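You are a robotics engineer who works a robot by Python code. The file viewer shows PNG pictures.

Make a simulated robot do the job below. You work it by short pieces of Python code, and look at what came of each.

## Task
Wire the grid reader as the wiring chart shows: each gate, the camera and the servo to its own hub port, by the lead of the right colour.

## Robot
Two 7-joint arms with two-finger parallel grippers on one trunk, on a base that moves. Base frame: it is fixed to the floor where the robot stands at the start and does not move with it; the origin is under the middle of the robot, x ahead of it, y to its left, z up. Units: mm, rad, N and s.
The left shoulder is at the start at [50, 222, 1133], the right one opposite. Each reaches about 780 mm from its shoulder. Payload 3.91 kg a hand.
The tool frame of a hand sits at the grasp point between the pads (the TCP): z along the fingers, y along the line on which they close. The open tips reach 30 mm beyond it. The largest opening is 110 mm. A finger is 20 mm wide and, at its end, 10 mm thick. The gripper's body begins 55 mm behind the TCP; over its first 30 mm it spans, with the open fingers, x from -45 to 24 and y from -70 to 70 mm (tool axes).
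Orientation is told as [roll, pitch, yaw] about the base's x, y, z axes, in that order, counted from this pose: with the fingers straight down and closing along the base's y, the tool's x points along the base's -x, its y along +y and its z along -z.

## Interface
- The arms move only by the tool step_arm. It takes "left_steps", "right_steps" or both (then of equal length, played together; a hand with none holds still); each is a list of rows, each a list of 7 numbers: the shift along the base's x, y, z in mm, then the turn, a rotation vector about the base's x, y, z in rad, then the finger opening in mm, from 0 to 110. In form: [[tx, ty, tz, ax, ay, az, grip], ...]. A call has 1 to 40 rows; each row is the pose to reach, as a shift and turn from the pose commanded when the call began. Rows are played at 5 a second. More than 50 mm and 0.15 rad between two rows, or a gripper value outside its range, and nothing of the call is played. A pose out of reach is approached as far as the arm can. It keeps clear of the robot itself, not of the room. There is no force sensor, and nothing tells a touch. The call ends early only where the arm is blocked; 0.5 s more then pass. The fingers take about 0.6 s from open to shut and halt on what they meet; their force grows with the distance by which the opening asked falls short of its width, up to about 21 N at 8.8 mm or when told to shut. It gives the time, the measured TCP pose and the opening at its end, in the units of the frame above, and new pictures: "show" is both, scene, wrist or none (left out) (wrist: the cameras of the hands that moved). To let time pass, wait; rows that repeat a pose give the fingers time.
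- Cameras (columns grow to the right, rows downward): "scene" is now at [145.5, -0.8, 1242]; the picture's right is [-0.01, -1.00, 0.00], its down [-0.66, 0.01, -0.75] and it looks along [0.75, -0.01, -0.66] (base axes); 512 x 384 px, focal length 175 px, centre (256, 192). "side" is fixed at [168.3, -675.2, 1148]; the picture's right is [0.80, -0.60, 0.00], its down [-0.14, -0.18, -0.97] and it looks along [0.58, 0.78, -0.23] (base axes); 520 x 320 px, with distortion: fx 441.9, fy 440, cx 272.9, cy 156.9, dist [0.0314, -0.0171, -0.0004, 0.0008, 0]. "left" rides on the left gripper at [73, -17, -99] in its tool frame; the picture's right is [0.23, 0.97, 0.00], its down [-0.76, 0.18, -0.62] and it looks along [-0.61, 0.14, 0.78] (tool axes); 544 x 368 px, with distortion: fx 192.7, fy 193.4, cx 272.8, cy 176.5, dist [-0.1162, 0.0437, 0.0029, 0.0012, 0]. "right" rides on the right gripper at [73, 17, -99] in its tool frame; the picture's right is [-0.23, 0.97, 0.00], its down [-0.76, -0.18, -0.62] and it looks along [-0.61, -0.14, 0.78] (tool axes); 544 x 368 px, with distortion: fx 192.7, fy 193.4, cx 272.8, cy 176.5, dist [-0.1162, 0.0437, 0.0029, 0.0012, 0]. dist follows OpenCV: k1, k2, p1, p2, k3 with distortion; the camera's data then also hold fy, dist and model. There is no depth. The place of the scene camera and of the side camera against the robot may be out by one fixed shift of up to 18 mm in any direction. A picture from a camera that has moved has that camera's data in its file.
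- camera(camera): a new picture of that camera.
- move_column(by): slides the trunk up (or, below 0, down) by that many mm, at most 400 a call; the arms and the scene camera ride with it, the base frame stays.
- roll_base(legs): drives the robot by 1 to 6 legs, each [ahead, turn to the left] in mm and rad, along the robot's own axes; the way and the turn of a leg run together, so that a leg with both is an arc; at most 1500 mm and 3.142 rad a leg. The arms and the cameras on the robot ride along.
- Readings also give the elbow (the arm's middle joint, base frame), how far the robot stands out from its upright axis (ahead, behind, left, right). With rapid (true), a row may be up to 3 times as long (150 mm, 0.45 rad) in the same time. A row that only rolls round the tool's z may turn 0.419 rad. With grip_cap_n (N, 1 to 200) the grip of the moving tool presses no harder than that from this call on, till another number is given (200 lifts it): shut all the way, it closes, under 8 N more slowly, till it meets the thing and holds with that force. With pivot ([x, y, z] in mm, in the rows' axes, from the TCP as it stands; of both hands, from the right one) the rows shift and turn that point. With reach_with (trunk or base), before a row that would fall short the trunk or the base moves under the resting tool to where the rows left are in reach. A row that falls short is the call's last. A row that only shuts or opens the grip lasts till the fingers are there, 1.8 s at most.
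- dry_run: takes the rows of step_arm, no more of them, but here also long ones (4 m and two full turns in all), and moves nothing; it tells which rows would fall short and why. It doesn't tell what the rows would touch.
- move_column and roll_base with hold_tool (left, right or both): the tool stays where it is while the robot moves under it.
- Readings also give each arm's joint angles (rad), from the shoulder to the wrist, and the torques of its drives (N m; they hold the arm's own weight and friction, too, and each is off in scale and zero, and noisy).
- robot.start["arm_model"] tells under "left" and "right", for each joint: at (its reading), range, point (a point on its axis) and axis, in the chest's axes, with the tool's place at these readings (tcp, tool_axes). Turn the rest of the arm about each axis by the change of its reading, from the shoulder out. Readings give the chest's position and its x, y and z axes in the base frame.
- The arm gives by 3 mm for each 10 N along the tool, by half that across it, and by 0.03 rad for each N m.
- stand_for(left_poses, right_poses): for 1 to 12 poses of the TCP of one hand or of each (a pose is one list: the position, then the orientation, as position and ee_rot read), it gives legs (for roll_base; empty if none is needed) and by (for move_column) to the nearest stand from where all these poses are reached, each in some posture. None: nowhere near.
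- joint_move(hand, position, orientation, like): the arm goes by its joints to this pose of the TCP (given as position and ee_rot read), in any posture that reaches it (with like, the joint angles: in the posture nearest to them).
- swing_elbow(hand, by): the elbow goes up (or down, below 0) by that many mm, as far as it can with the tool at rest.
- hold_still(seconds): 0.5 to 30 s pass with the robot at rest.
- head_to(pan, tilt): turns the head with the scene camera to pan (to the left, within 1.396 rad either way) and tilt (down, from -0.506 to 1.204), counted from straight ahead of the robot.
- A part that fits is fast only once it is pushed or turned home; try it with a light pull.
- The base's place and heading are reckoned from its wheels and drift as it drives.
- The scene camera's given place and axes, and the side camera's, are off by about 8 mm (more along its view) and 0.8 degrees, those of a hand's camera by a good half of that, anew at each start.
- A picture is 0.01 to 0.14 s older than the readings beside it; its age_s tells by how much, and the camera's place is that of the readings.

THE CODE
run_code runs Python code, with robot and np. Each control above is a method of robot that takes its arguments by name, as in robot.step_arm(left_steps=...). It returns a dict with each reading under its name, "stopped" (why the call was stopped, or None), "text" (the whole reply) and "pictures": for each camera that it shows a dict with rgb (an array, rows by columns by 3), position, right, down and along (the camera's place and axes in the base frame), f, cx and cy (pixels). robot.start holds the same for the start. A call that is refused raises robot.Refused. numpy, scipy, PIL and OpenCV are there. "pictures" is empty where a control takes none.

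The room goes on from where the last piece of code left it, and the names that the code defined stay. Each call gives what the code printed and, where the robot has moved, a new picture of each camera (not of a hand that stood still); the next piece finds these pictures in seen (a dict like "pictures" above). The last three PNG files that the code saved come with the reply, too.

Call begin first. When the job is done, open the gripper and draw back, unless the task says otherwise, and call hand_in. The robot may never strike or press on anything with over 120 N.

Request:
begin()

```text
The code runs in /workdir/runs/start0.
time: 0.0
left_position: [418.2, 398.5, 1076.0]
left_ee_rot: [0.0, 0.002, 0.0]
left_finger_gap: 109.8
left_joint angles: [-0.45, 2.129, 0.485, 1.635, 2.066, -1.511, 0.307]
left_joint torques: [7.77, 7.7, 6.43, -2.93, 0.03, 0.05, 0.13]
left_elbow: [136.7, 467.6, 1275.6]
right_position: [403.1, 1.9, 1126.8]
right_ee_rot: [-0.001, 0.001, 0.001]
right_finger_gap: 109.9
right_joint angles: [1.789, 0.175, -1.23, 1.494, -1.37, 1.958, -1.745]
right_joint torques: [14.38, 1.55, 7.12, -1.25, 0.08, -0.07, 0.11]
right_elbow: [338.1, -254.7, 1203.2]
trunk travel left (down, up): [-375.0, 107.0]
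robot x, y, heading: [0.5, 0.8, -0.0]
stands out: [463.0, 293.0, 539.0, 320.0]
chest position: [0.4, -0.3, 1132.6]
chest axes: [[1.0, 0.0, 0.0], [0.0, 1.0, 0.0], [0.0, 0.0, 1.0]]
head pan, tilt: [-0.009, 0.721]
at 0 s; pictures: scene, right, left, side
```

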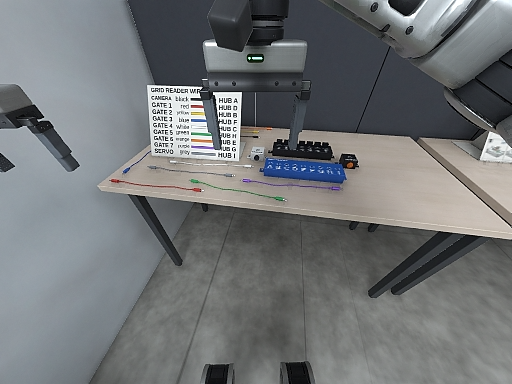

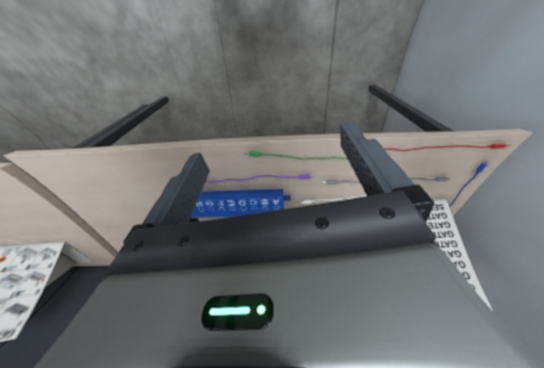

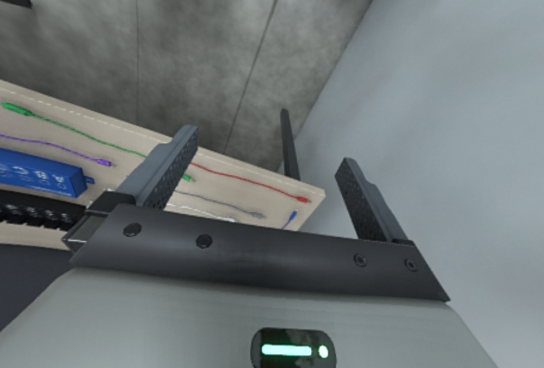

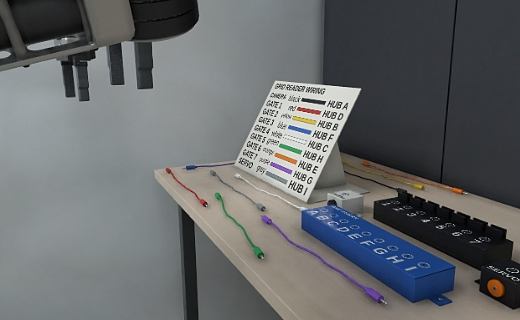

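```python
from PIL import Image
import cv2, os, json
print(robot.start.keys())
print(robot.start['arm_model'])
P=robot.start['pictures']
for k,v in P.items():
    print(k,{a:b for a,b in v.items() if a!='rgb'})
def up(img,box,s,name):
    im=Image.fromarray(img).crop(box)
    im=im.resize((int(im.width*s),int(im.height*s)),Image.BICUBIC); im.save(name)
up(P['scene']['rgb'],(90,70,380,230),4,'a.png')
up(P['side']['rgb'],(140,60,520,320),3,'b.png')
print(os.listdir('.'))
```

```text
dict_keys(['stopped', 'text', 'time', 'left_position', 'left_ee_rot', 'left_finger_gap', 'left_joint angles', 'left_joint torques', 'left_elbow', 'right_position', 'right_ee_rot', 'right_finger_gap', 'right_joint angles', 'right_joint torques', 'right_elbow', 'trunk travel left (down, up)', 'robot x, y, heading', 'stands out', 'chest position', 'chest axes', 'head pan, tilt', 'pictures', 'arm_model'])
{'left': {'at': [-0.44995, 2.12948, 0.48607, 1.63607, 2.06595, -1.5118, 0.3077], 'range': [[-1.15192, 2.96706], [-0.40143, 2.56563], [-2.56563, 2.56563], [0.03491, 2.51327], [-2.86234, 2.86234], [-2.00713, 2.00713], [-3.00197, 3.00197]], 'point': [[50.0, 157.8, 0.0], [50.0, 222.2, 0.0], [70.6, 297.9, 42.6], [138.0, 469.6, 141.5], [231.5, 458.4, 145.5], [417.8, 399.2, 134.0], [417.8, 399.2, 79.0]], 'axis': [[0.0, -1.0, 0.0], [0.9004, 0.0, -0.435], [-0.2306, -0.848, -0.4773], [0.0945, 0.4687, -0.8783], [-0.9514, 0.3023, 0.059], [-0.3029, -0.953, -0.0001], [0.0, -0.0001, 1.0]], 'slides': [False, False, False, False, False, False, False], 'tcp': [417.8, 399.2, -56.0], 'tool_axes': [[-1.0, -0.0001, 0.0], [-0.0001, 1.0, 0.0001], [0.0, 0.0001, -1.0]]}, 'right': {'at': [1.78809, 0.17523, -1.22976, 1.49435, -1.37078, 1.95756, -1.7462], 'range': [[-1.15192, 2.96706], [-0.40143, 2.56563], [-2.56563, 2.56563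], [0.03491, 2.51327], [-2.86234, 2.86234], [-2.00713, 2.00713], [-3.00197, 3.00197]], 'point': [[50.0, -157.8, 0.0], [50.0, -222.2, 0.0], [135.8, -237.8, 19.0], [337.9, -255.6, 70.4], [371.8, -176.4, 108.9], [403.5, 2.2, 182.7], [403.5, 2.2, 127.7]], 'axis': [[0.0, -1.0, 0.0], [0.2157, 0.0, -0.9765], [0.9615, -0.1743, 0.2124], [-0.2602, -0.3293, 0.9077], [0.1615, 0.912, 0.3771], [-0.9847, 0.1743, 0.0], [0.0, 0.0, -1.0]], 'slides': [False, False, False, False, False, False, False], 'tcp': [403.5, 2.2, -7.3], 'tool_axes': [[-1.0, -0.0001, 0.0], [-0.0001, 1.0, 0.0], [0.0, 0.0, -1.0]]}}
scene {'position': array([ 1.455e+02, -8.000e-01,  1.242e+03]), 'right': array([-0.0079, -1.    ,  0.    ]), 'down': array([-0.6604,  0.0052, -0.7509]), 'along': array([ 0.7509, -0.0059, -0.6604]), 'f': 174.7, 'cx': 256.0, 'cy': 192.0, 'age_s': 0.039}
right {'position': array([ 330.1,   19.4, 1224.2]), 'right': array([2.268e-01, 9.740e-01, 1.000e-04]), 'down': array([ 0.7619, -0.1775,  0.6228]), 'along': array([ 0.6066, -0.1411, -0.7824]), 'f': 192.7, 'cx': 272.8, 'cy': 176.5, 'fy': 193.4, 'dist': array([-0.1162,  0.0437,  0.0029,  0.0012,  0.    ]), 'model': 'radial', 'age_s': 0.05}
left {'position': array([ 343.3,  383.2, 1174.7]), 'right': array([-2.266e-01,  9.740e-01,  8.000e-04]), 'down': array([0.7612, 0.1765, 0.624 ]), 'along': array([ 0.6076,  0.142 , -0.7814]), 'f': 192.7, 'cx': 272.8, 'cy': 176.5, 'fy': 193.4, 'dist': array([-0.1162,  0.0437,  0.0029,  0.0012,  0.    ]), 'model': 'radial', 'age_s': 0.032}
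side {'position': array([ 168.3, -675.2, 1148. ]), 'right': array([ 0.8016, -0.5978,  0.    ]), 'down': array([-0.1358, -0.1821, -0.9739]), 'along': array([ 0.5822,  0.7807, -0.2271]), 'f': 441.9, 'cx': 272.9, 'cy': 156.9, 'fy': 440.0, 'dist': array([ 0.0314, -0.0171, -0.0004,  0.0008,  0.    ]), 'model': 'radial', 'age_s': 0.076}
['now.json', '.link', '.new', 'a.png', '.mark', '.shown', 'printed.txt', 'pics', 'b.png']
at 0 s; pictures: a.png, b.png
```

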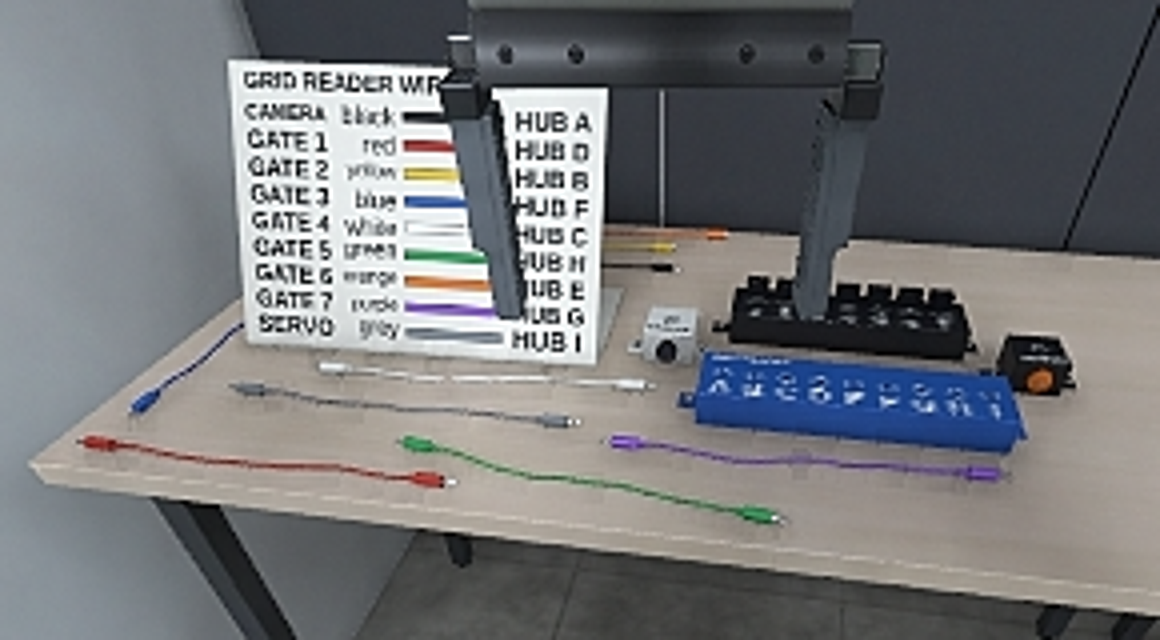

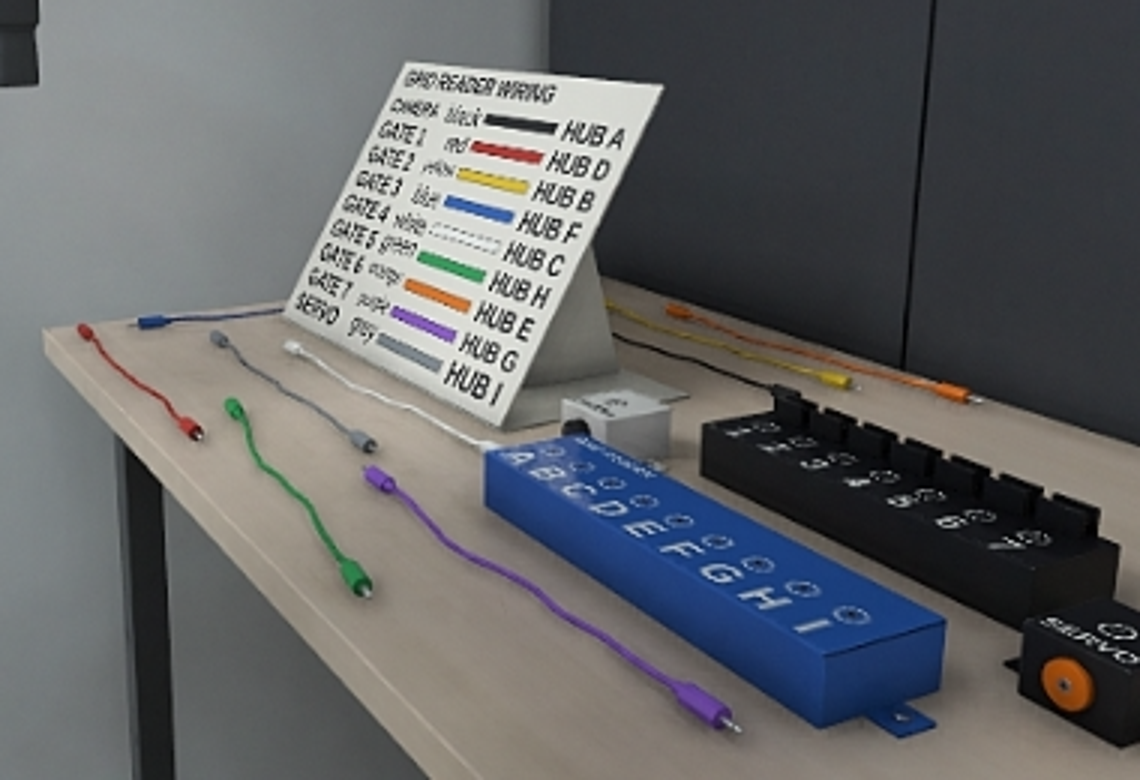

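```python
import time
from scipy.spatial.transform import Rotation as Rot
from scipy.optimize import least_squares
np.set_printoptions(precision=3,suppress=True,linewidth=160)
def KD(c):
    K=np.array([[c['f'],0,c['cx']],[0,c.get('fy',c['f']),c['cy']],[0,0,1.]])
    D=np.array(c.get('dist',np.zeros(5)),float)
    return K,D
def Rc(c): 
    R=np.array([c['right'],c['down'],c['along']]).T
    u,s,vt=np.linalg.svd(R); return u@vt
def proj(c,X):
    X=np.atleast_2d(np.array(X,float)); K,D=KD(c)
    p=(X-np.array(c['position']))@Rc(c)
    x=p[:,0]/p[:,2]; y=p[:,1]/p[:,2]; r2=x*x+y*y
    k=1+D[0]*r2+D[1]*r2*r2+D[4]*r2**3
    xd=x*k+2*D[2]*x*y+D[3]*(r2+2*x*x); yd=y*k+D[2]*(r2+2*y*y)+2*D[3]*x*y
    return np.c_[K[0,0]*xd+K[0,2],K[1,1]*yd+K[1,2]]
def ray(c,uv):
    K,D=KD(c)
    n=cv2.undistortPointsIter(np.array(uv,float).reshape(-1,1,2),K,D,None,None,(cv2.TERM_CRITERIA_COUNT|cv2.TERM_CRITERIA_EPS,100,1e-9)).reshape(-1,2)
    d=np.c_[n,np.ones(len(n))]@Rc(c).T
    return d/np.linalg.norm(d,axis=1,keepdims=True)
def onz(c,uv,z):
    d=ray(c,uv); o=np.array(c['position'])
    return o+d*((z-o[2])/d[:,2:3])
def tri(obs):
    A=np.zeros((3,3));b=np.zeros(3)
    for c,uv in obs:
        d=ray(c,uv)[0]; M=np.eye(3)-np.outer(d,d); A+=M; b+=M@np.array(c['position'])
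    X=np.linalg.solve(A,b)
    return X,[ (proj(c,X)[0]-np.array(uv)).round(1) for c,uv in obs]
sc=P['scene']; sd=P['side']
A=lambda x,y:(90+x/4-.5,70+y/4-.5); B=lambda x,y:(140+x/3-.5,60+y/3-.5)
for n,a,b in [('corner',(30,462),(43,330)),('red L',(97,442),(86,332)),('red R',(428,480),(190,428)),('green L',(416,443),(234,408)),('green R',(757,515),(355,577)),('purple L',(626,442),(379,479)),('purple R',(982,473),(705,706)),('hub FL top',(697,392),(485,452)),('hub FR top',(1020,420),(825,657)),('chart TL',(229,60),(406,62)),('chart TR',(608,90),(664,85)),('chart BR',(596,364),(499,428)),('orange R',(716,235),(953,393)),('servo',(1040,382),(1066,685))]:
    print(n,*tri([(sc,A(*a)),(sd,B(*b))]))
```

```text
corner [676.29  618.897 802.847] [array([-0.1,  2.5]), array([ 1.9, -2.6])]
red L [700.084 564.464 808.748] [array([-0.1,  2.5]), array([ 1.9, -2.7])]
red R [633.905 216.541 814.068] [array([-0.1,  2.5]), array([ 2.3, -3.2])]
green L [687.94  241.482 814.59 ] [array([-0.1,  2.6]), array([ 2.3, -3.5])]
green R [583.206 -83.444 815.042] [array([-0.1,  2.6]), array([ 3.1, -4.4])]
purple L [685.677  34.741 816.727] [array([-0.1,  2.5]), array([ 2.5, -4. ])]
purple R [ 637.933 -299.439  815.116] [array([-0.2,  2.6]), array([ 3.4, -5.9])]
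hub FL top [722.476 -35.35  849.874] [array([-0.2,  2.6]), array([ 2.4, -4.5])]
hub FR top [ 674.974 -338.014  847.474] [array([-0.4,  2.9]), array([ 3.5, -6.9])]
chart TL [1036.467  474.081 1077.923] [array([0.6, 3.1]), array([ 0.9, -3.7])]
chart TR [ 973.959   53.803 1070.989] [array([-0. ,  0.5]), array([ 0.2, -0.8])]
chart BR [830.665  74.029 815.593] [array([-0.1,  2.5]), array([ 2.2, -4.3])]
orange R [1202.937  -84.81   816.487] [array([-0.2,  2.1]), array([ 1.8, -4.5])]
servo [ 771.34  -402.777  829.214] [array([-0.4,  2.3]), array([ 2.9, -6.1])]
at 0 s; pictures: none, as the robot has not moved
```

```python
R0=np.diag([-1.,1,-1])
def rpy2R(r): return Rot.from_euler('xyz',r).as_matrix()@R0
def R2rpy(R): return Rot.from_matrix(R@R0.T).as_euler('xyz')
S=dict(robot.start)
GR={'left':110.,'right':110.}
def upd(r):
    for k,v in r.items():
        if k not in('pictures',): S[k]=v
    if r.get('stopped'): print('STOPPED:',r['stopped'])
    return r
def pose(h): return np.array(S[h+'_position'],float), rpy2R(S[h+'_ee_rot'])
def mkrows(p0,Ra,way,v=40,w=0.12):
    # way: list of (p,R,grip); returns rows relative to p0,Ra
    rows=[];pp,Rp=p0,Ra
    for p,R,g in way:
        p=np.array(p,float); rv=Rot.from_matrix(R@Rp.T).as_rotvec()
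        n=max(1,int(np.ceil(max(np.linalg.norm(p-pp)/v,np.linalg.norm(rv)/w))))
        for i in range(1,n+1):
            t=i/n; q=pp+(p-pp)*t; Q=Rot.from_rotvec(rv*t).as_matrix()@Rp
            rows.append((q,Q,g))
        pp,Rp=p,R
    return rows
def rel(rows,p0,Ra): return [[*map(float,q-p0),*map(float,Rot.from_matrix(Q@Ra.T).as_rotvec()),float(g)] for q,Q,g in rows]
def path(h,way,v=40,w=0.12,show=None,**kw):
    p0,Ra=pose(h)
    way=[(p0 if a[0] is None else a[0], Ra if a[1] is None else a[1], GR[h] if len(a)<3 or a[2] is None else a[2]) for a in way]
    rows=mkrows(p0,Ra,way,v,w)
    while rows:
        ch,rows=rows[:40],rows[40:]
        a={h+'_steps':rel(ch,p0,Ra)}; a.update(kw)
        if show and not rows: a['show']=show
        r=upd(robot.step_arm(**a)); GR[h]=ch[-1][2]
        p0,Ra=ch[-1][0],ch[-1][1]
        if r.get('stopped'): break
    p,R=pose(h); e=np.linalg.norm(p-way[-1][0]); ea=np.linalg.norm(Rot.from_matrix(R@way[-1][1].T).as_rotvec())
    if e>3 or ea>0.03: print('off target',h,p-way[-1][0],round(ea,3)); print(r['text'][:600])
    return r
def go(h,p=None,R=None,g=None,**kw): return path(h,[(p,R,g)],**kw)
def cam(n):
    r=robot.camera(camera=n); upd(r); return r['pictures'][n]
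def save(c,name,box=None,s=2):
    img=c['rgb'] if isinstance(c,dict) else c
    up(img,box or (0,0,img.shape[1],img.shape[0]),s,name)
r=go('right',[420,-330,1120])
print(r['text'])
r=robot.head_to(pan=0.9,tilt=0.5);upd(r); save(r['pictures']['scene'],'a.png',s=1.5)
r=robot.head_to(pan=-0.9,tilt=0.5);upd(r); save(r['pictures']['scene'],'b.png',s=1.5)
r=robot.head_to(pan=0,tilt=0.72);upd(r); save(r['pictures']['scene'],'c.png',s=2)
```

```text
time: 2.3
left_position: [418.2, 398.6, 1076.0]
left_ee_rot: [0.0, 0.002, 0.0]
left_finger_gap: 109.8
left_joint angles: [-0.45, 2.129, 0.485, 1.637, 2.065, -1.511, 0.307]
left_joint torques: [8.01, 7.91, 6.3, -2.62, -0.01, 0.1, 0.14]
left_elbow: [136.1, 467.9, 1274.6]
right_position: [420.9, -331.1, 1117.5]
right_ee_rot: [0.002, 0.0, 0.001]
right_finger_gap: 109.9
right_joint angles: [2.03, 1.073, -1.597, 1.662, -1.306, 1.922, -2.51]
right_joint torques: [11.42, -2.3, 7.38, -1.09, 0.0, -0.05, 0.15]
right_elbow: [194.0, -474.6, 1206.5]
right joints allow a turn about the tool's z of: [5.585, -0.524]
trunk travel left (down, up): [-375.0, 107.0]
robot x, y, heading: [0.5, 0.8, -0.0]
stands out: [469.0, 293.0, 539.0, 536.0]
chest position: [0.4, -0.1, 1133.1]
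chest axes: [[1.0, 0.0, 0.0], [0.0, 1.0, -0.0002], [0.0, 0.0002, 1.0]]
head pan, tilt: [-0.009, 0.721]
at 8 s; pictures: scene, right, side, a.png, b.png, c.png
```

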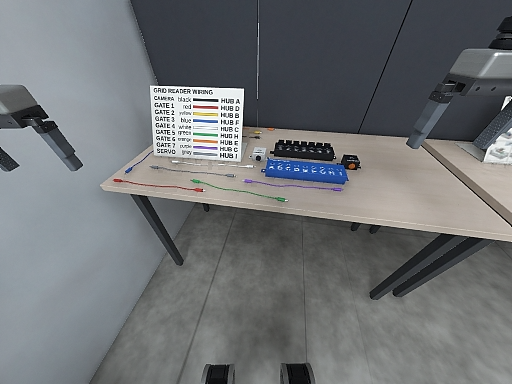

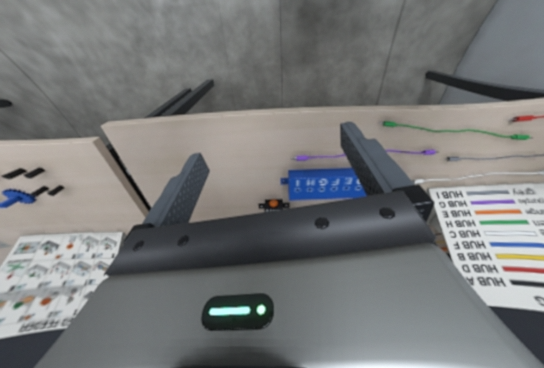

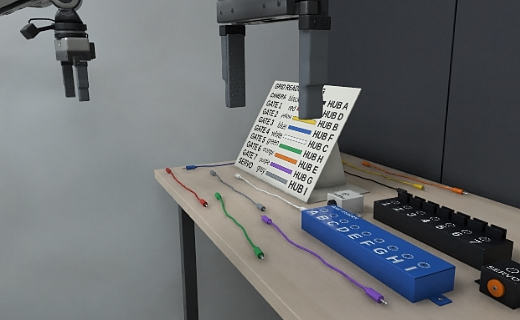

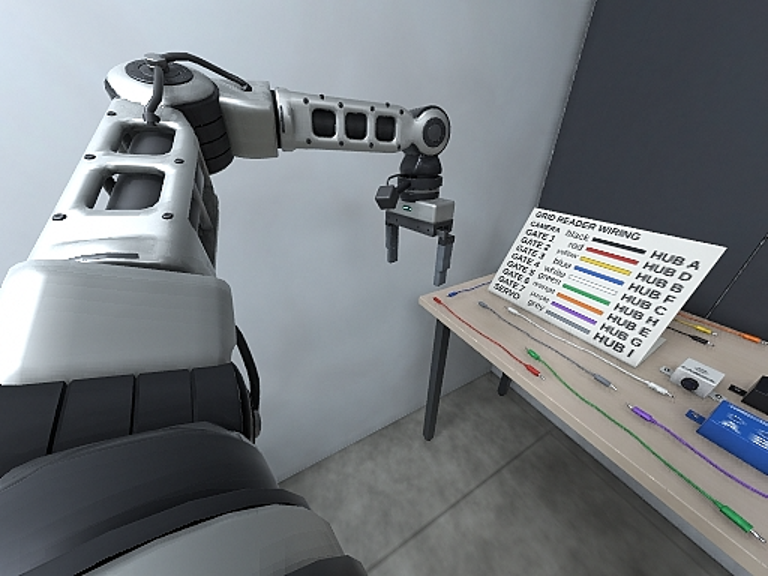

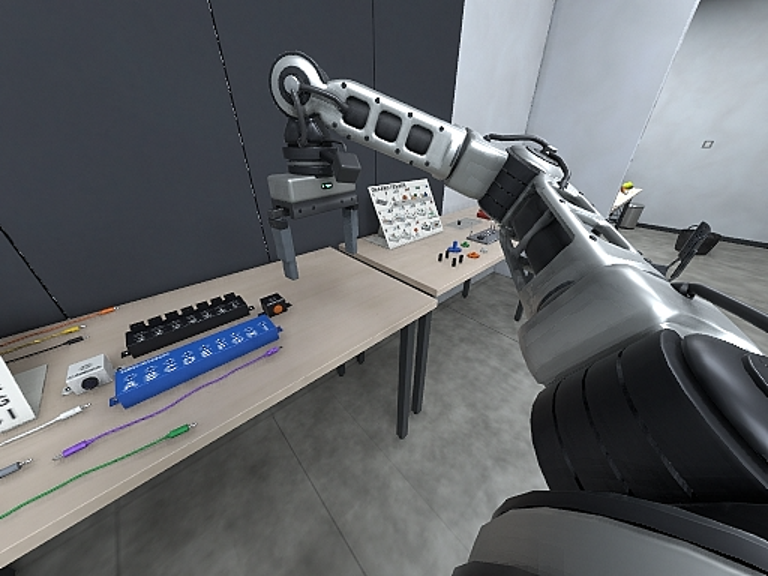

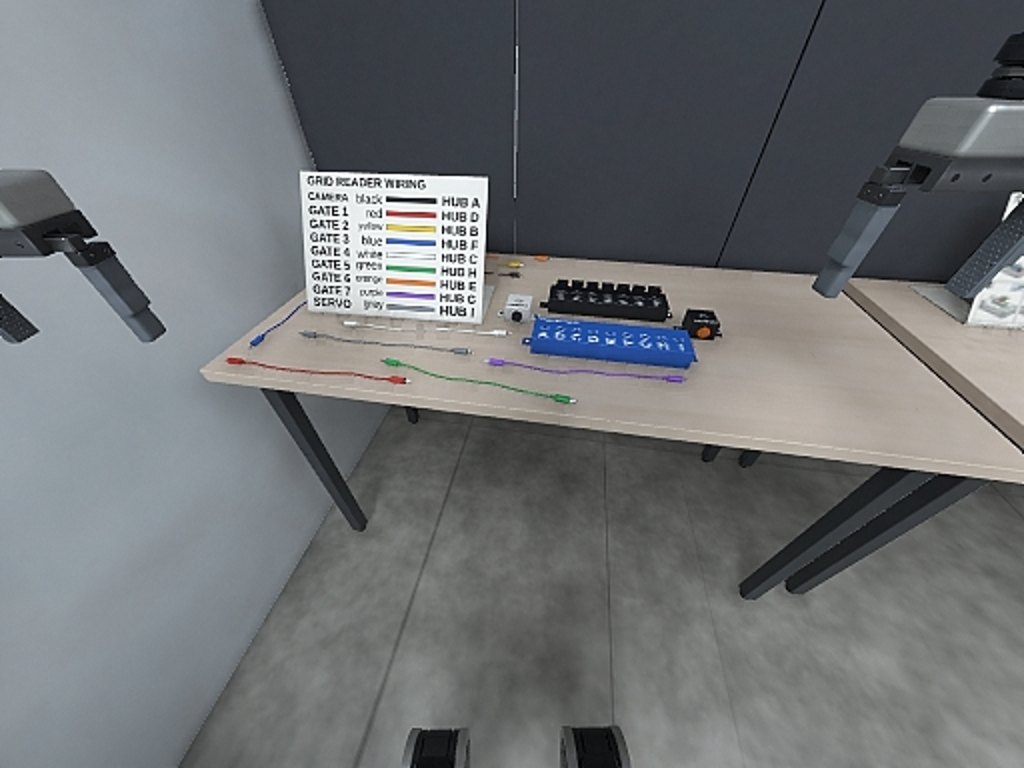

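```python
r=upd(robot.roll_base(legs=[[0,-0.157],[230,0]])); print(r['text'])
TH=-0.157
Rz=lambda a:Rot.from_euler('z',a).as_matrix()
Ry=lambda a:Rot.from_euler('y',a).as_matrix()
Rx=lambda a:Rot.from_euler('x',a).as_matrix()
save(r['pictures']['scene'],'a.png',(60,60,450,300),3)
```

```text
time: 10.3
left_position: [702.3, 296.1, 1077.0]
left_ee_rot: [0.001, 0.001, -0.153]
left_finger_gap: 109.8
left_joint angles: [-0.45, 2.129, 0.485, 1.637, 2.066, -1.511, 0.307]
left_joint torques: [8.09, 7.04, 6.34, -2.93, 0.02, 0.1, 0.13]
left_elbow: [436.7, 410.8, 1275.9]
right_position: [593.5, -426.4, 1117.5]
right_ee_rot: [-0.001, 0.002, -0.155]
right_finger_gap: 109.9
right_joint angles: [2.03, 1.073, -1.597, 1.665, -1.307, 1.922, -2.506]
right_joint torques: [11.45, -1.98, 7.64, -1.13, 0.03, -0.07, 0.1]
right_elbow: [347.8, -533.3, 1205.6]
trunk travel left (down, up): [-375.0, 107.0]
robot x, y, heading: [224.8, -36.3, -0.152]
stands out: [469.0, 293.0, 539.0, 536.0]
chest position: [228.9, -35.4, 1133.0]
chest axes: [[0.9882, -0.153, -0.0004], [0.153, 0.9882, 0.0], [0.0004, -0.0001, 1.0]]
head pan, tilt: [0.002, 0.719]
at 10 s; pictures: scene, right, left, side, a.png
```

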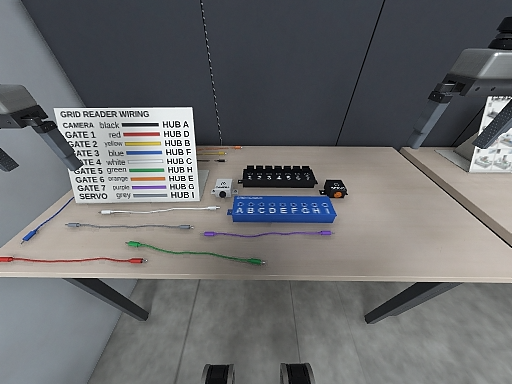

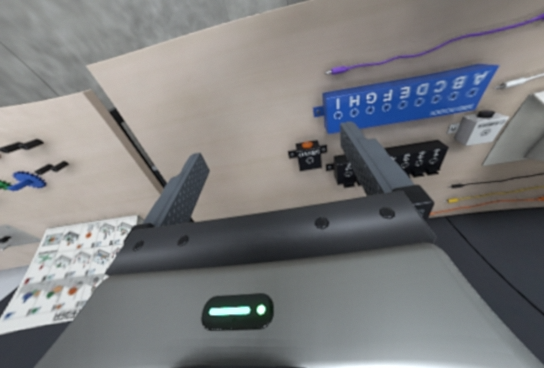

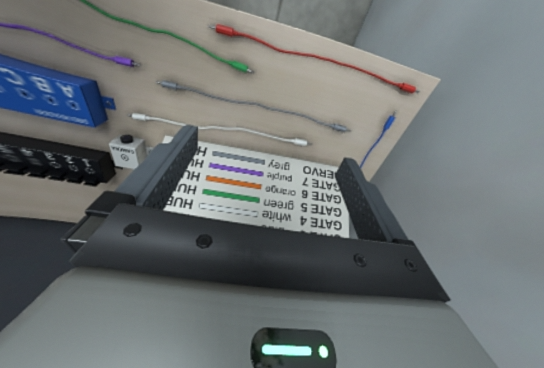

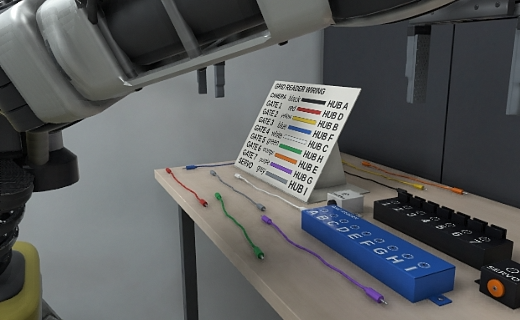

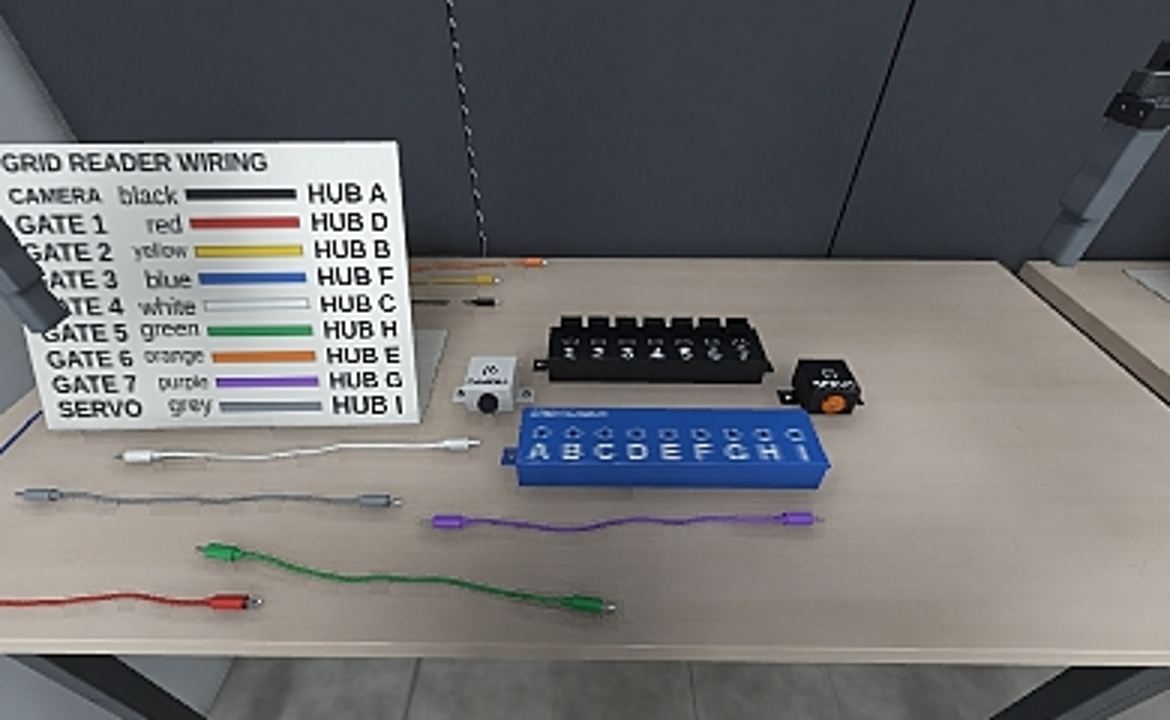

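```python
import pickle, copy
W={'R':Rz(-TH),'t':np.zeros(3)}
def toT(p): return W['R']@np.array(p,float)+W['t']
def toB(p): return W['R'].T@(np.array(p,float)-W['t'])
def pose(h): return toT(S[h+'_position']), W['R']@rpy2R(S[h+'_ee_rot'])
def rel(rows,p0,Ra): return [[*map(float,W['R'].T@(q-p0)),*map(float,W['R'].T@Rot.from_matrix(Q@Ra.T).as_rotvec()),float(g)] for q,Q,g in rows]
CAL={'left':np.zeros(6),'right':np.zeros(6),'scene':np.zeros(6),'side':np.zeros(6)}
def fix(c,cal=None):
    c=dict(c); cal=CAL[c['name']] if cal is None else cal
    R=c['R_raw']@Rot.from_rotvec(cal[3:6]).as_matrix(); c['position']=c['p_raw']+c['R_raw']@cal[:3]
    c['right'],c['down'],c['along']=R.T
    return c
LOG=[]
def wrap(c,n):
    c=dict(c); c['name']=n; c['p_raw']=toT(c['position']); c['R_raw']=W['R']@Rc(c)
    if n in('left','right'): c['tcp'],c['Rt']=pose(n); c['q']=S[n+'_joint angles']; c['gap']=S[n+'_finger_gap']
    c['id']=len(LOG); c=fix(c); LOG.append(c); return c
def cam(n):
    r=robot.camera(camera=n); upd(r); return wrap(r['pictures'][n],n)
def Rtool(yaw=0,pitch=0,roll=0):
    # pitch>0: fingers point forward (towards heading yaw); camera below/behind; roll about tool z
    return Rz(np.radians(yaw))@Ry(-np.radians(pitch))@R0@Rz(np.radians(roll))
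def dry(h,way):
    p0,Ra=pose(h)
    rows=[(np.array(a[0],float),a[1],GR[h]) for a in way]
    r=robot.dry_run(**{h+'_steps':rel(rows,p0,Ra)}); return r
print(pose('right'),pose('left'))
print(dry('right',[([750,-150,930],Rtool(0,0)),([750,-150,900],Rtool(0,0))])['text'])
r=go('right',[750,-150,940],Rtool(0,0)); 
c=cam('right'); V=[c]; save(c,'a.png',(0,0,544,250),2.5); print(r['text'])
```

```text
(array([ 652.871, -328.358, 1117.5  ]), array([[-1.   , -0.002, -0.002],
       [-0.002,  1.   , -0.001],
       [ 0.002, -0.001, -1.   ]])) (array([ 647.365,  402.267, 1077.   ]), array([[-1.   , -0.004, -0.001],
       [-0.004,  1.   ,  0.001],
       [ 0.001,  0.001, -1.   ]]))
every row is in reach
time: 12.3
left_position: [702.6, 296.0, 1077.3]
left_ee_rot: [0.001, 0.001, -0.153]
left_finger_gap: 109.8
left_joint angles: [-0.449, 2.131, 0.487, 1.634, 2.068, -1.515, 0.307]
left_joint torques: [7.67, 7.19, 6.47, -2.84, 0.04, 0.07, 0.13]
left_elbow: [436.0, 407.3, 1275.2]
right_position: [718.2, -265.3, 940.2]
right_ee_rot: [-0.003, 0.004, -0.155]
right_finger_gap: 109.9
right_joint angles: [1.662, 0.532, -1.717, 1.398, -1.477, 1.487, -2.285]
right_joint torques: [16.22, 1.35, 8.36, -0.33, 0.03, -0.18, 0.16]
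right_elbow: [483.7, -436.3, 1153.1]
right joints allow a turn about the tool's z of: [5.236, -0.698]
trunk travel left (down, up): [-375.0, 107.0]
robot x, y, heading: [229.6, -35.9, -0.155]
stands out: [567.0, 293.0, 539.0, 423.0]
chest position: [228.8, -35.3, 1131.5]
chest axes: [[0.9882, -0.1531, 0.0001], [0.1531, 0.9882, 0.0], [-0.0001, 0.0, 1.0]]
head pan, tilt: [0.002, 0.719]
at 12 s; pictures: scene, right, side, a.png
```

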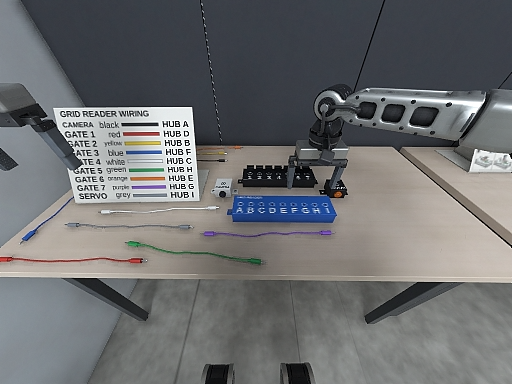

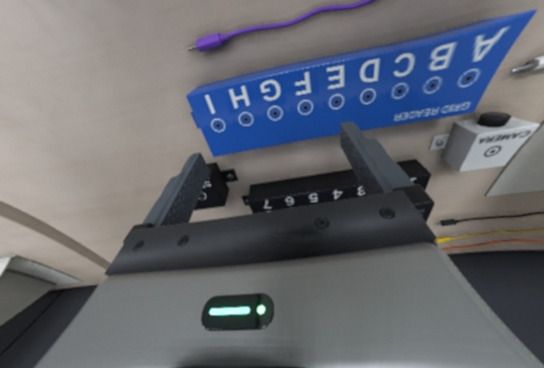

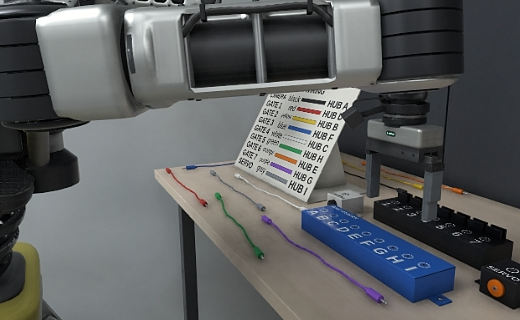

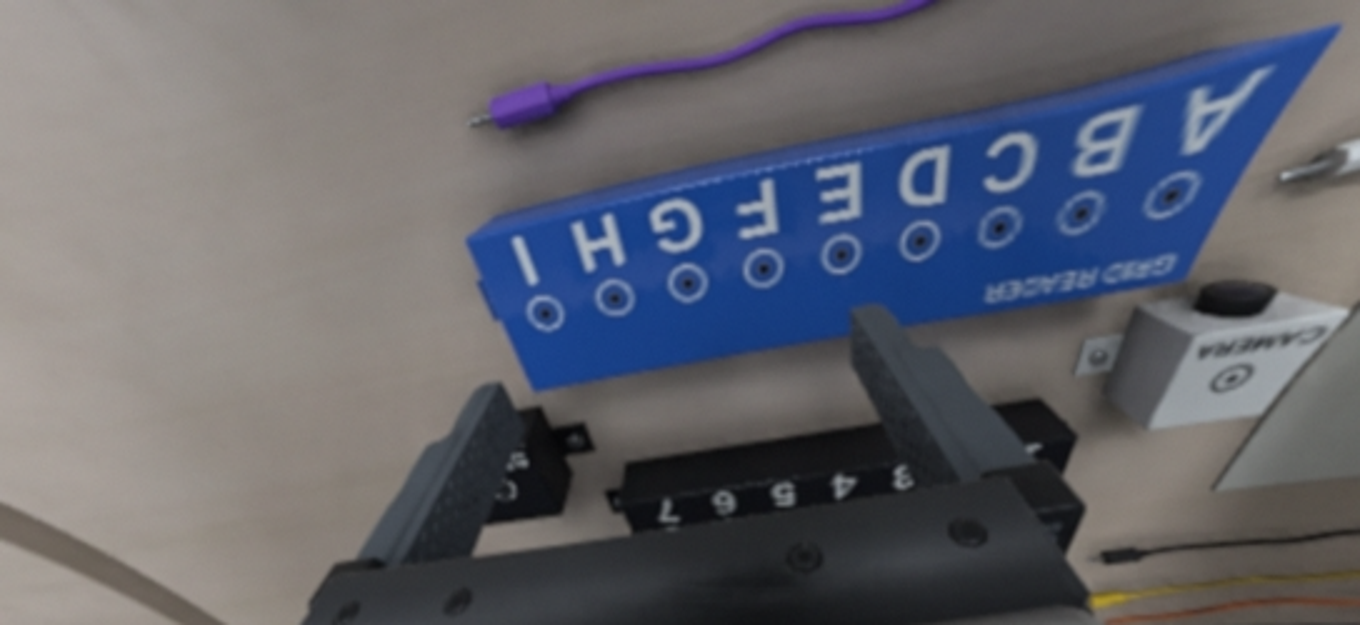

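```python
from PIL import ImageDraw
def ortho(c,z,u0,u1,v0,v1,s=3,grid=0):
    # picture: up = +u, left = +v
    us=u1-(np.arange(int((u1-u0)*s))+.5)/s; vs=v1-(np.arange(int((v1-v0)*s))+.5)/s
    VV,UU=np.meshgrid(vs,us); X=np.c_[UU.ravel(),VV.ravel(),np.full(UU.size,z)]
    uv=proj(c,X); dd=(X-c['position']); dz=dd@np.array(c['along'])/np.linalg.norm(dd,axis=1)
    uv[dz<0.4]=-100
    m=uv.reshape(UU.shape+(2,)).astype(np.float32)
    im=cv2.remap(c['rgb'],m[...,0],m[...,1],cv2.INTER_CUBIC)
    if grid:
        im=Image.fromarray(im); d=ImageDraw.Draw(im,'RGBA')
        for u in np.arange(np.ceil(u0/grid)*grid,u1,grid):
            y=(u1-u)*s; d.line([(0,y),(im.width,y)],fill=(255,255,0,70)); d.text((2,y),'%d'%u,fill=(255,255,0,255))
        for v in np.arange(np.ceil(v0/grid)*grid,v1,grid):
            x=(v1-v)*s; d.line([(x,0),(x,im.height)],fill=(255,255,0,70)); d.text((x+2,2),'%d'%v,fill=(255,255,0,255))
        im=np.array(im)
    return im
def mosaic(ims,name,cols=2):
    h=max(i.shape[0] for i in ims); w=max(i.shape[1] for i in ims); rows=-(-len(ims)//cols)
    M=np.zeros((rows*h,cols*w,3),np.uint8)
    for k,i in enumerate(ims): M[k//cols*h:k//cols*h+i.shape[0],k%cols*w:k%cols*w+i.shape[1]]=i
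    Image.fromarray(M).save(name)
views=[([790,-150,910],Rtool(0,0)),([880,-120,930],Rtool(0,0)),([830,-60,920],Rtool(25,-10)),([780,-50,900],Rtool(50,0)),([790,-100,900],Rtool(90,0)),([810,-200,910],Rtool(90,10))]
for p,R in views:
    t=dry('right',[(p,R)])['text']; print(t[:200])
    if t.startswith('every'):
        go('right',p,R); V.append(cam('right'))
mosaic([c['rgb'][:260] for c in V[1:]],'a.png')
```

```text
every row is in reach
right hand would fall short: row 1 (row 1: the arm is stretched; short by 20.0 mm and 0.0 rad; no clear posture reaches the last pose from here; it does with the base 100.0 mm ahead and 0.0 to the lef
right hand would fall short: row 1 (row 1: joint 7 at its end (1 is at the shoulder); short by 22.0 mm and 0.105 rad; no clear posture reaches the last pose from here; it does with the base 100.0 mm a
right hand would fall short: row 1 (row 1: joint 7 at its end (1 is at the shoulder); short by 18.0 mm and 0.157 rad; another posture of the arm reaches the last pose; with reach_with the robot looks 
right hand would fall short: row 1 (row 1: joint 7 at its end (1 is at the shoulder); short by 30.0 mm and 0.942 rad; another posture of the arm reaches the last pose; with reach_with the robot looks 
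right hand would fall short: row 1 (row 1: joint 7 at its end (1 is at the shoulder); short by 36.0 mm and 1.03 rad; another posture of the arm reaches the last pose; with reach_with the robot looks f
at 13 s; pictures: scene, right, side, a.png
```

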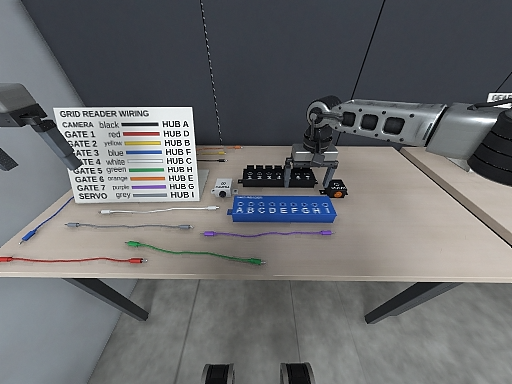

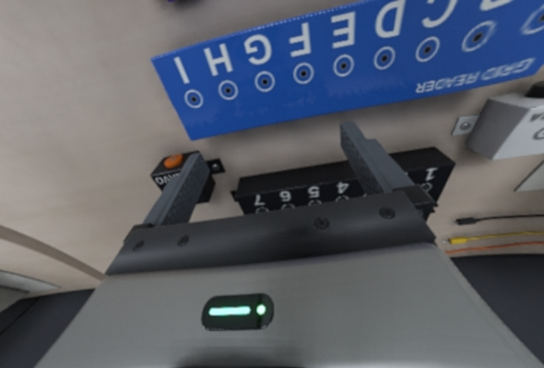

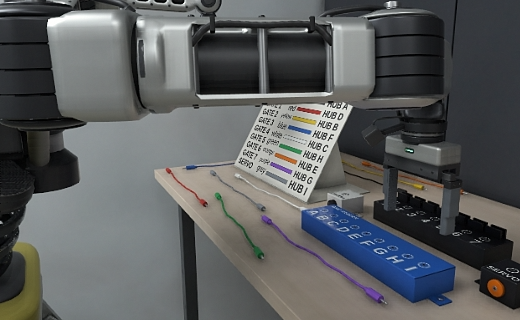

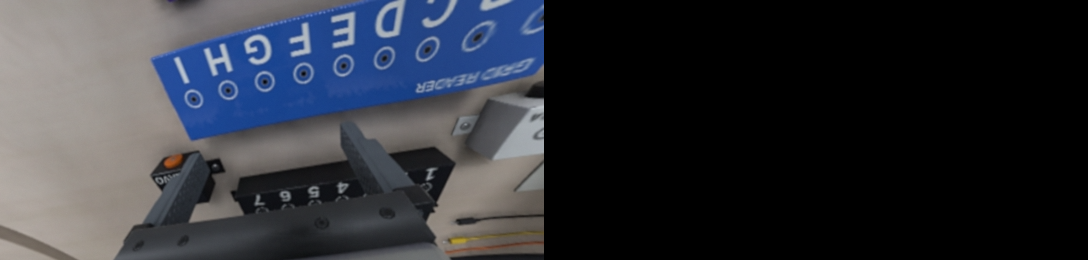

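```python
AM=robot.start['arm_model']
def chest():
    Rch=np.array(S['chest axes'],float)
    return toT(S['chest position']), W['R']@Rch
print(chest())
def fk(h,q,full=False,ch=None):
    m=AM[h]; R=np.eye(3); t=np.zeros(3); pts=[];axs=[]
    for i in range(7):
        a=np.array(m['axis'][i]); a=a/np.linalg.norm(a); p=np.array(m['point'][i])
        pts.append(R@p+t); axs.append(R@a)
        Q=Rot.from_rotvec(a*(q[i]-m['at'][i])).as_matrix()
        t=R@(p-Q@p)+t; R=R@Q
    cp,cR=ch or chest()
    p=cR@(R@np.array(m['tcp'])+t)+cp; Rt=cR@R@np.array(m['tool_axes']).T
    if full: return p,Rt,np.array(pts)@cR.T+cp,np.array(axs)@cR.T
    return p,Rt
for h in('left','right'):
    p,R,pts,ax=fk(h,S[h+'_joint angles'],True); print(p,pose(h)[0],Rot.from_matrix(R@pose(h)[1].T).as_rotvec()); print(pts)
views=[([770,-130,910],Rtool(-45,0)),([770,-90,910],Rtool(-90,0)),([760,-100,910],Rtool(-135,0)),([770,-110,910],Rtool(-180,0)),([800,-110,900],Rtool(0,30,180)),([830,-110,890],Rtool(0,50,180))]
for p,R in views:
    t=dry('right',[(p,R)])['text']; print(t[:200])
    if t.startswith('every'):
        go('right',p,R); V.append(cam('right')); print(S['right_joint angles'])
mosaic([c['rgb'][:260] for c in V[2:]],'a.png')
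```

```text
(array([ 231.604,    0.924, 1131.5  ]), array([[ 0.952, -0.306,  0.   ],
       [ 0.306,  0.952,  0.   ],
       [ 0.   ,  0.   ,  1.   ]]))
[ 507.331  508.62  1076.629] [ 647.76   402.329 1077.2  ] [-0.001 -0.     0.307]
[[ 230.982  166.451 1131.5  ]
 [ 211.299  227.767 1131.5  ]
 [ 207.808  306.073 1174.223]
 [ 219.579  489.978 1273.438]
 [ 312.003  507.949 1277.681]
 [ 507.503  508.681 1266.629]
 [ 507.453  508.663 1211.629]]
[809.66   25.775 910.519] [ 789.682 -149.467  910.4  ] [-0.002  0.001  0.306]
[[ 327.439 -134.04  1131.5  ]
 [ 347.121 -195.356 1131.5  ]
 [ 435.754 -205.679 1133.278]
 [ 644.991 -210.1   1134.405]
 [ 709.117 -141.573 1124.632]
 [ 808.825   25.233 1100.517]
 [ 809.067   25.39  1045.518]]
every row is in reach
[1.599, 0.429, -1.745, 1.258, -1.496, 1.421, -1.52]
every row is in reach
[1.595, 0.325, -1.745, 1.199, -1.487, 1.426, -0.703]
every row is in reach
[1.648, 0.367, -1.815, 1.281, -1.443, 1.386, 0.11]
every row is in reach
[1.651, 0.358, -1.827, 1.223, -1.421, 1.388, 0.845]
every row is in reach
off target right [-3.013 -0.546 -2.1  ] 0.003
time: 22.5
left_position: [702.7, 296.1, 1077.2]
left_ee_rot: [0.001, 0.001, -0.153]
left_finger_gap: 109.8
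left_joint angles: [-0.449, 2.131, 0.483, 1.635, 2.068, -1.511, 0.307]
left_joint torques: [7.73, 7.38, 6.19, -2.89, 0.03, 0.04, 0.13]
left_elbow: [435.8, 410.3, 1276.2]
right_position: [769.9, -233.8, 897.9]
right_ee_rot: [-0.003, 0.525, 2.983]
right_finger_gap: 109.9
right_joint angles: [1.676, 0.48, -1.95, 1.581, -2.012, 1.035, 1.3]
right_joint torques: [16.14, 1.11, 8.03, -0.86, -0.52, -0.16, 0.17]
right_elbow: [496.0, -422.6, 1156.5]
right joints allow a turn about the tool's z of: 
[1.676, 0.48, -1.95, 1.581, -2.012, 1.035, 1.3]
every row is in reach
[1.58, 0.475, -1.983, 1.6, -2.559, 0.979, 1.635]
at 24 s; pictures: scene, right, side, a.png
```

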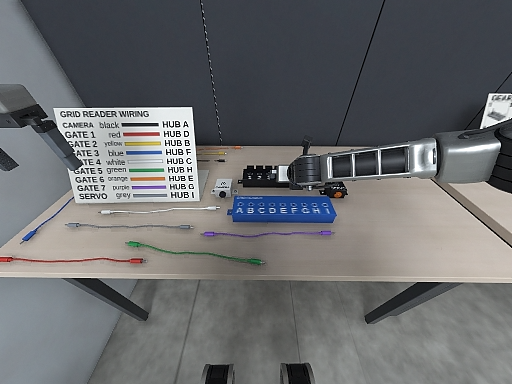

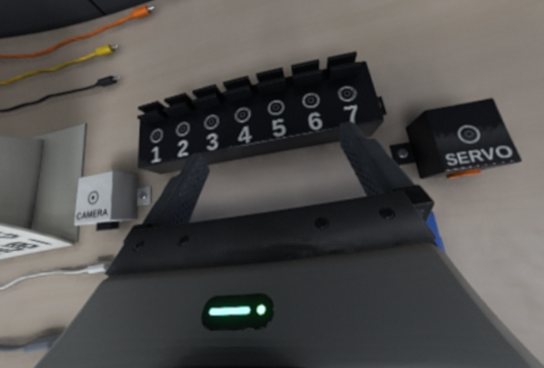

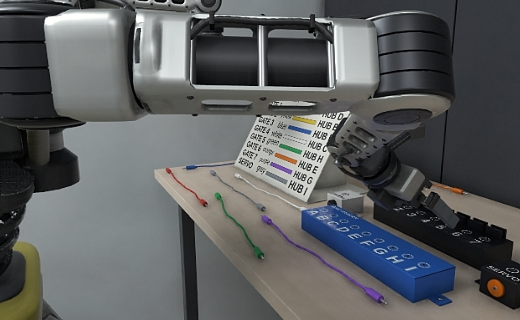

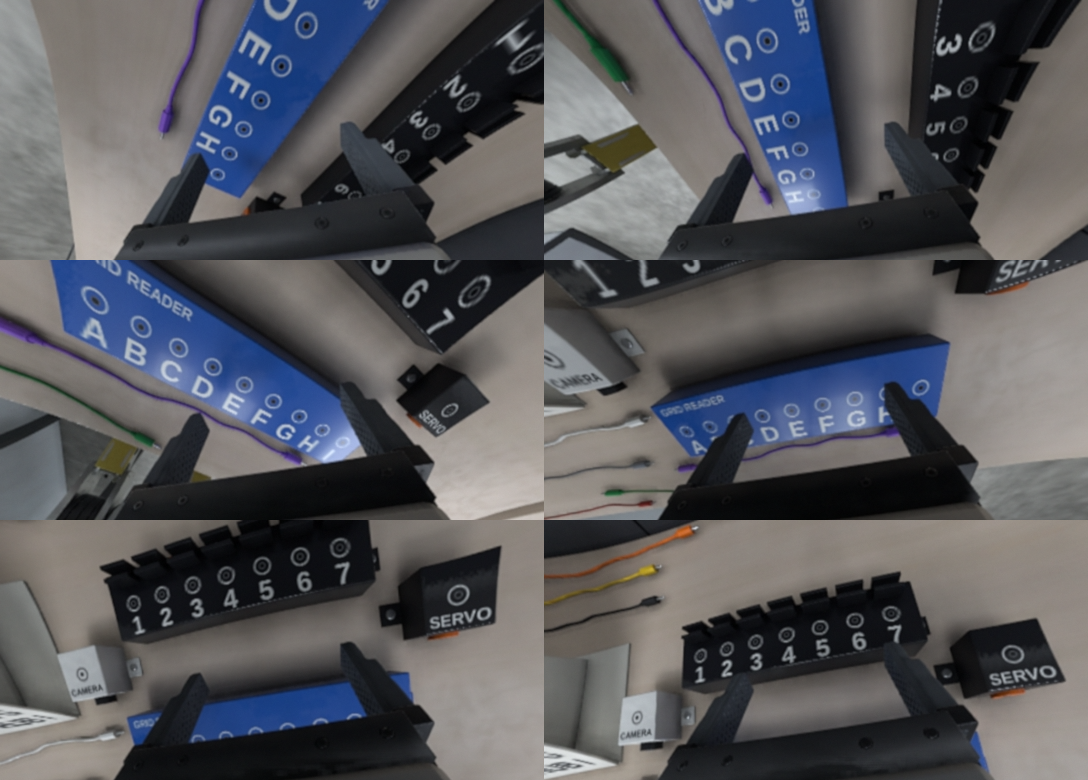

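```python
def chest():
    return toT(S['chest position']), W['R']@np.array(S['chest axes'],float).T
for h in('left','right'):
    p,R,pts,ax=fk(h,S[h+'_joint angles'],True); print(p,pose(h)[0],Rot.from_matrix(R@pose(h)[1].T).as_rotvec())
print(tri([(V[0],(218,125)),(V[1],(193.5,98.5)),(V[5],(377,127))]))
print(tri([(V[6],(340,28)),(V[7],(347.5,93))]))
mosaic([ortho(V[i],845,690,990,-340,190,1.3,50) for i in (0,3,4,5,6,7)],'a.png')
```

```text
[ 648.304  402.324 1076.666] [ 647.875  402.246 1077.2  ] [-0.001  0.     0.001]
[ 833.152 -109.054  890.814] [ 832.036 -108.744  890.2  ] [-0.    -0.     0.001]
(array([ 746.598, -210.593,  838.838]), [array([1.6, 0. ]), array([ 2.1, -2.1]), array([ 4.4, -0.4])])
(array([ 890.721, -175.95 ,  866.794]), [array([-0.1,  0. ]), array([ 0.1, -0. ])])
at 24 s; pictures: a.png
```

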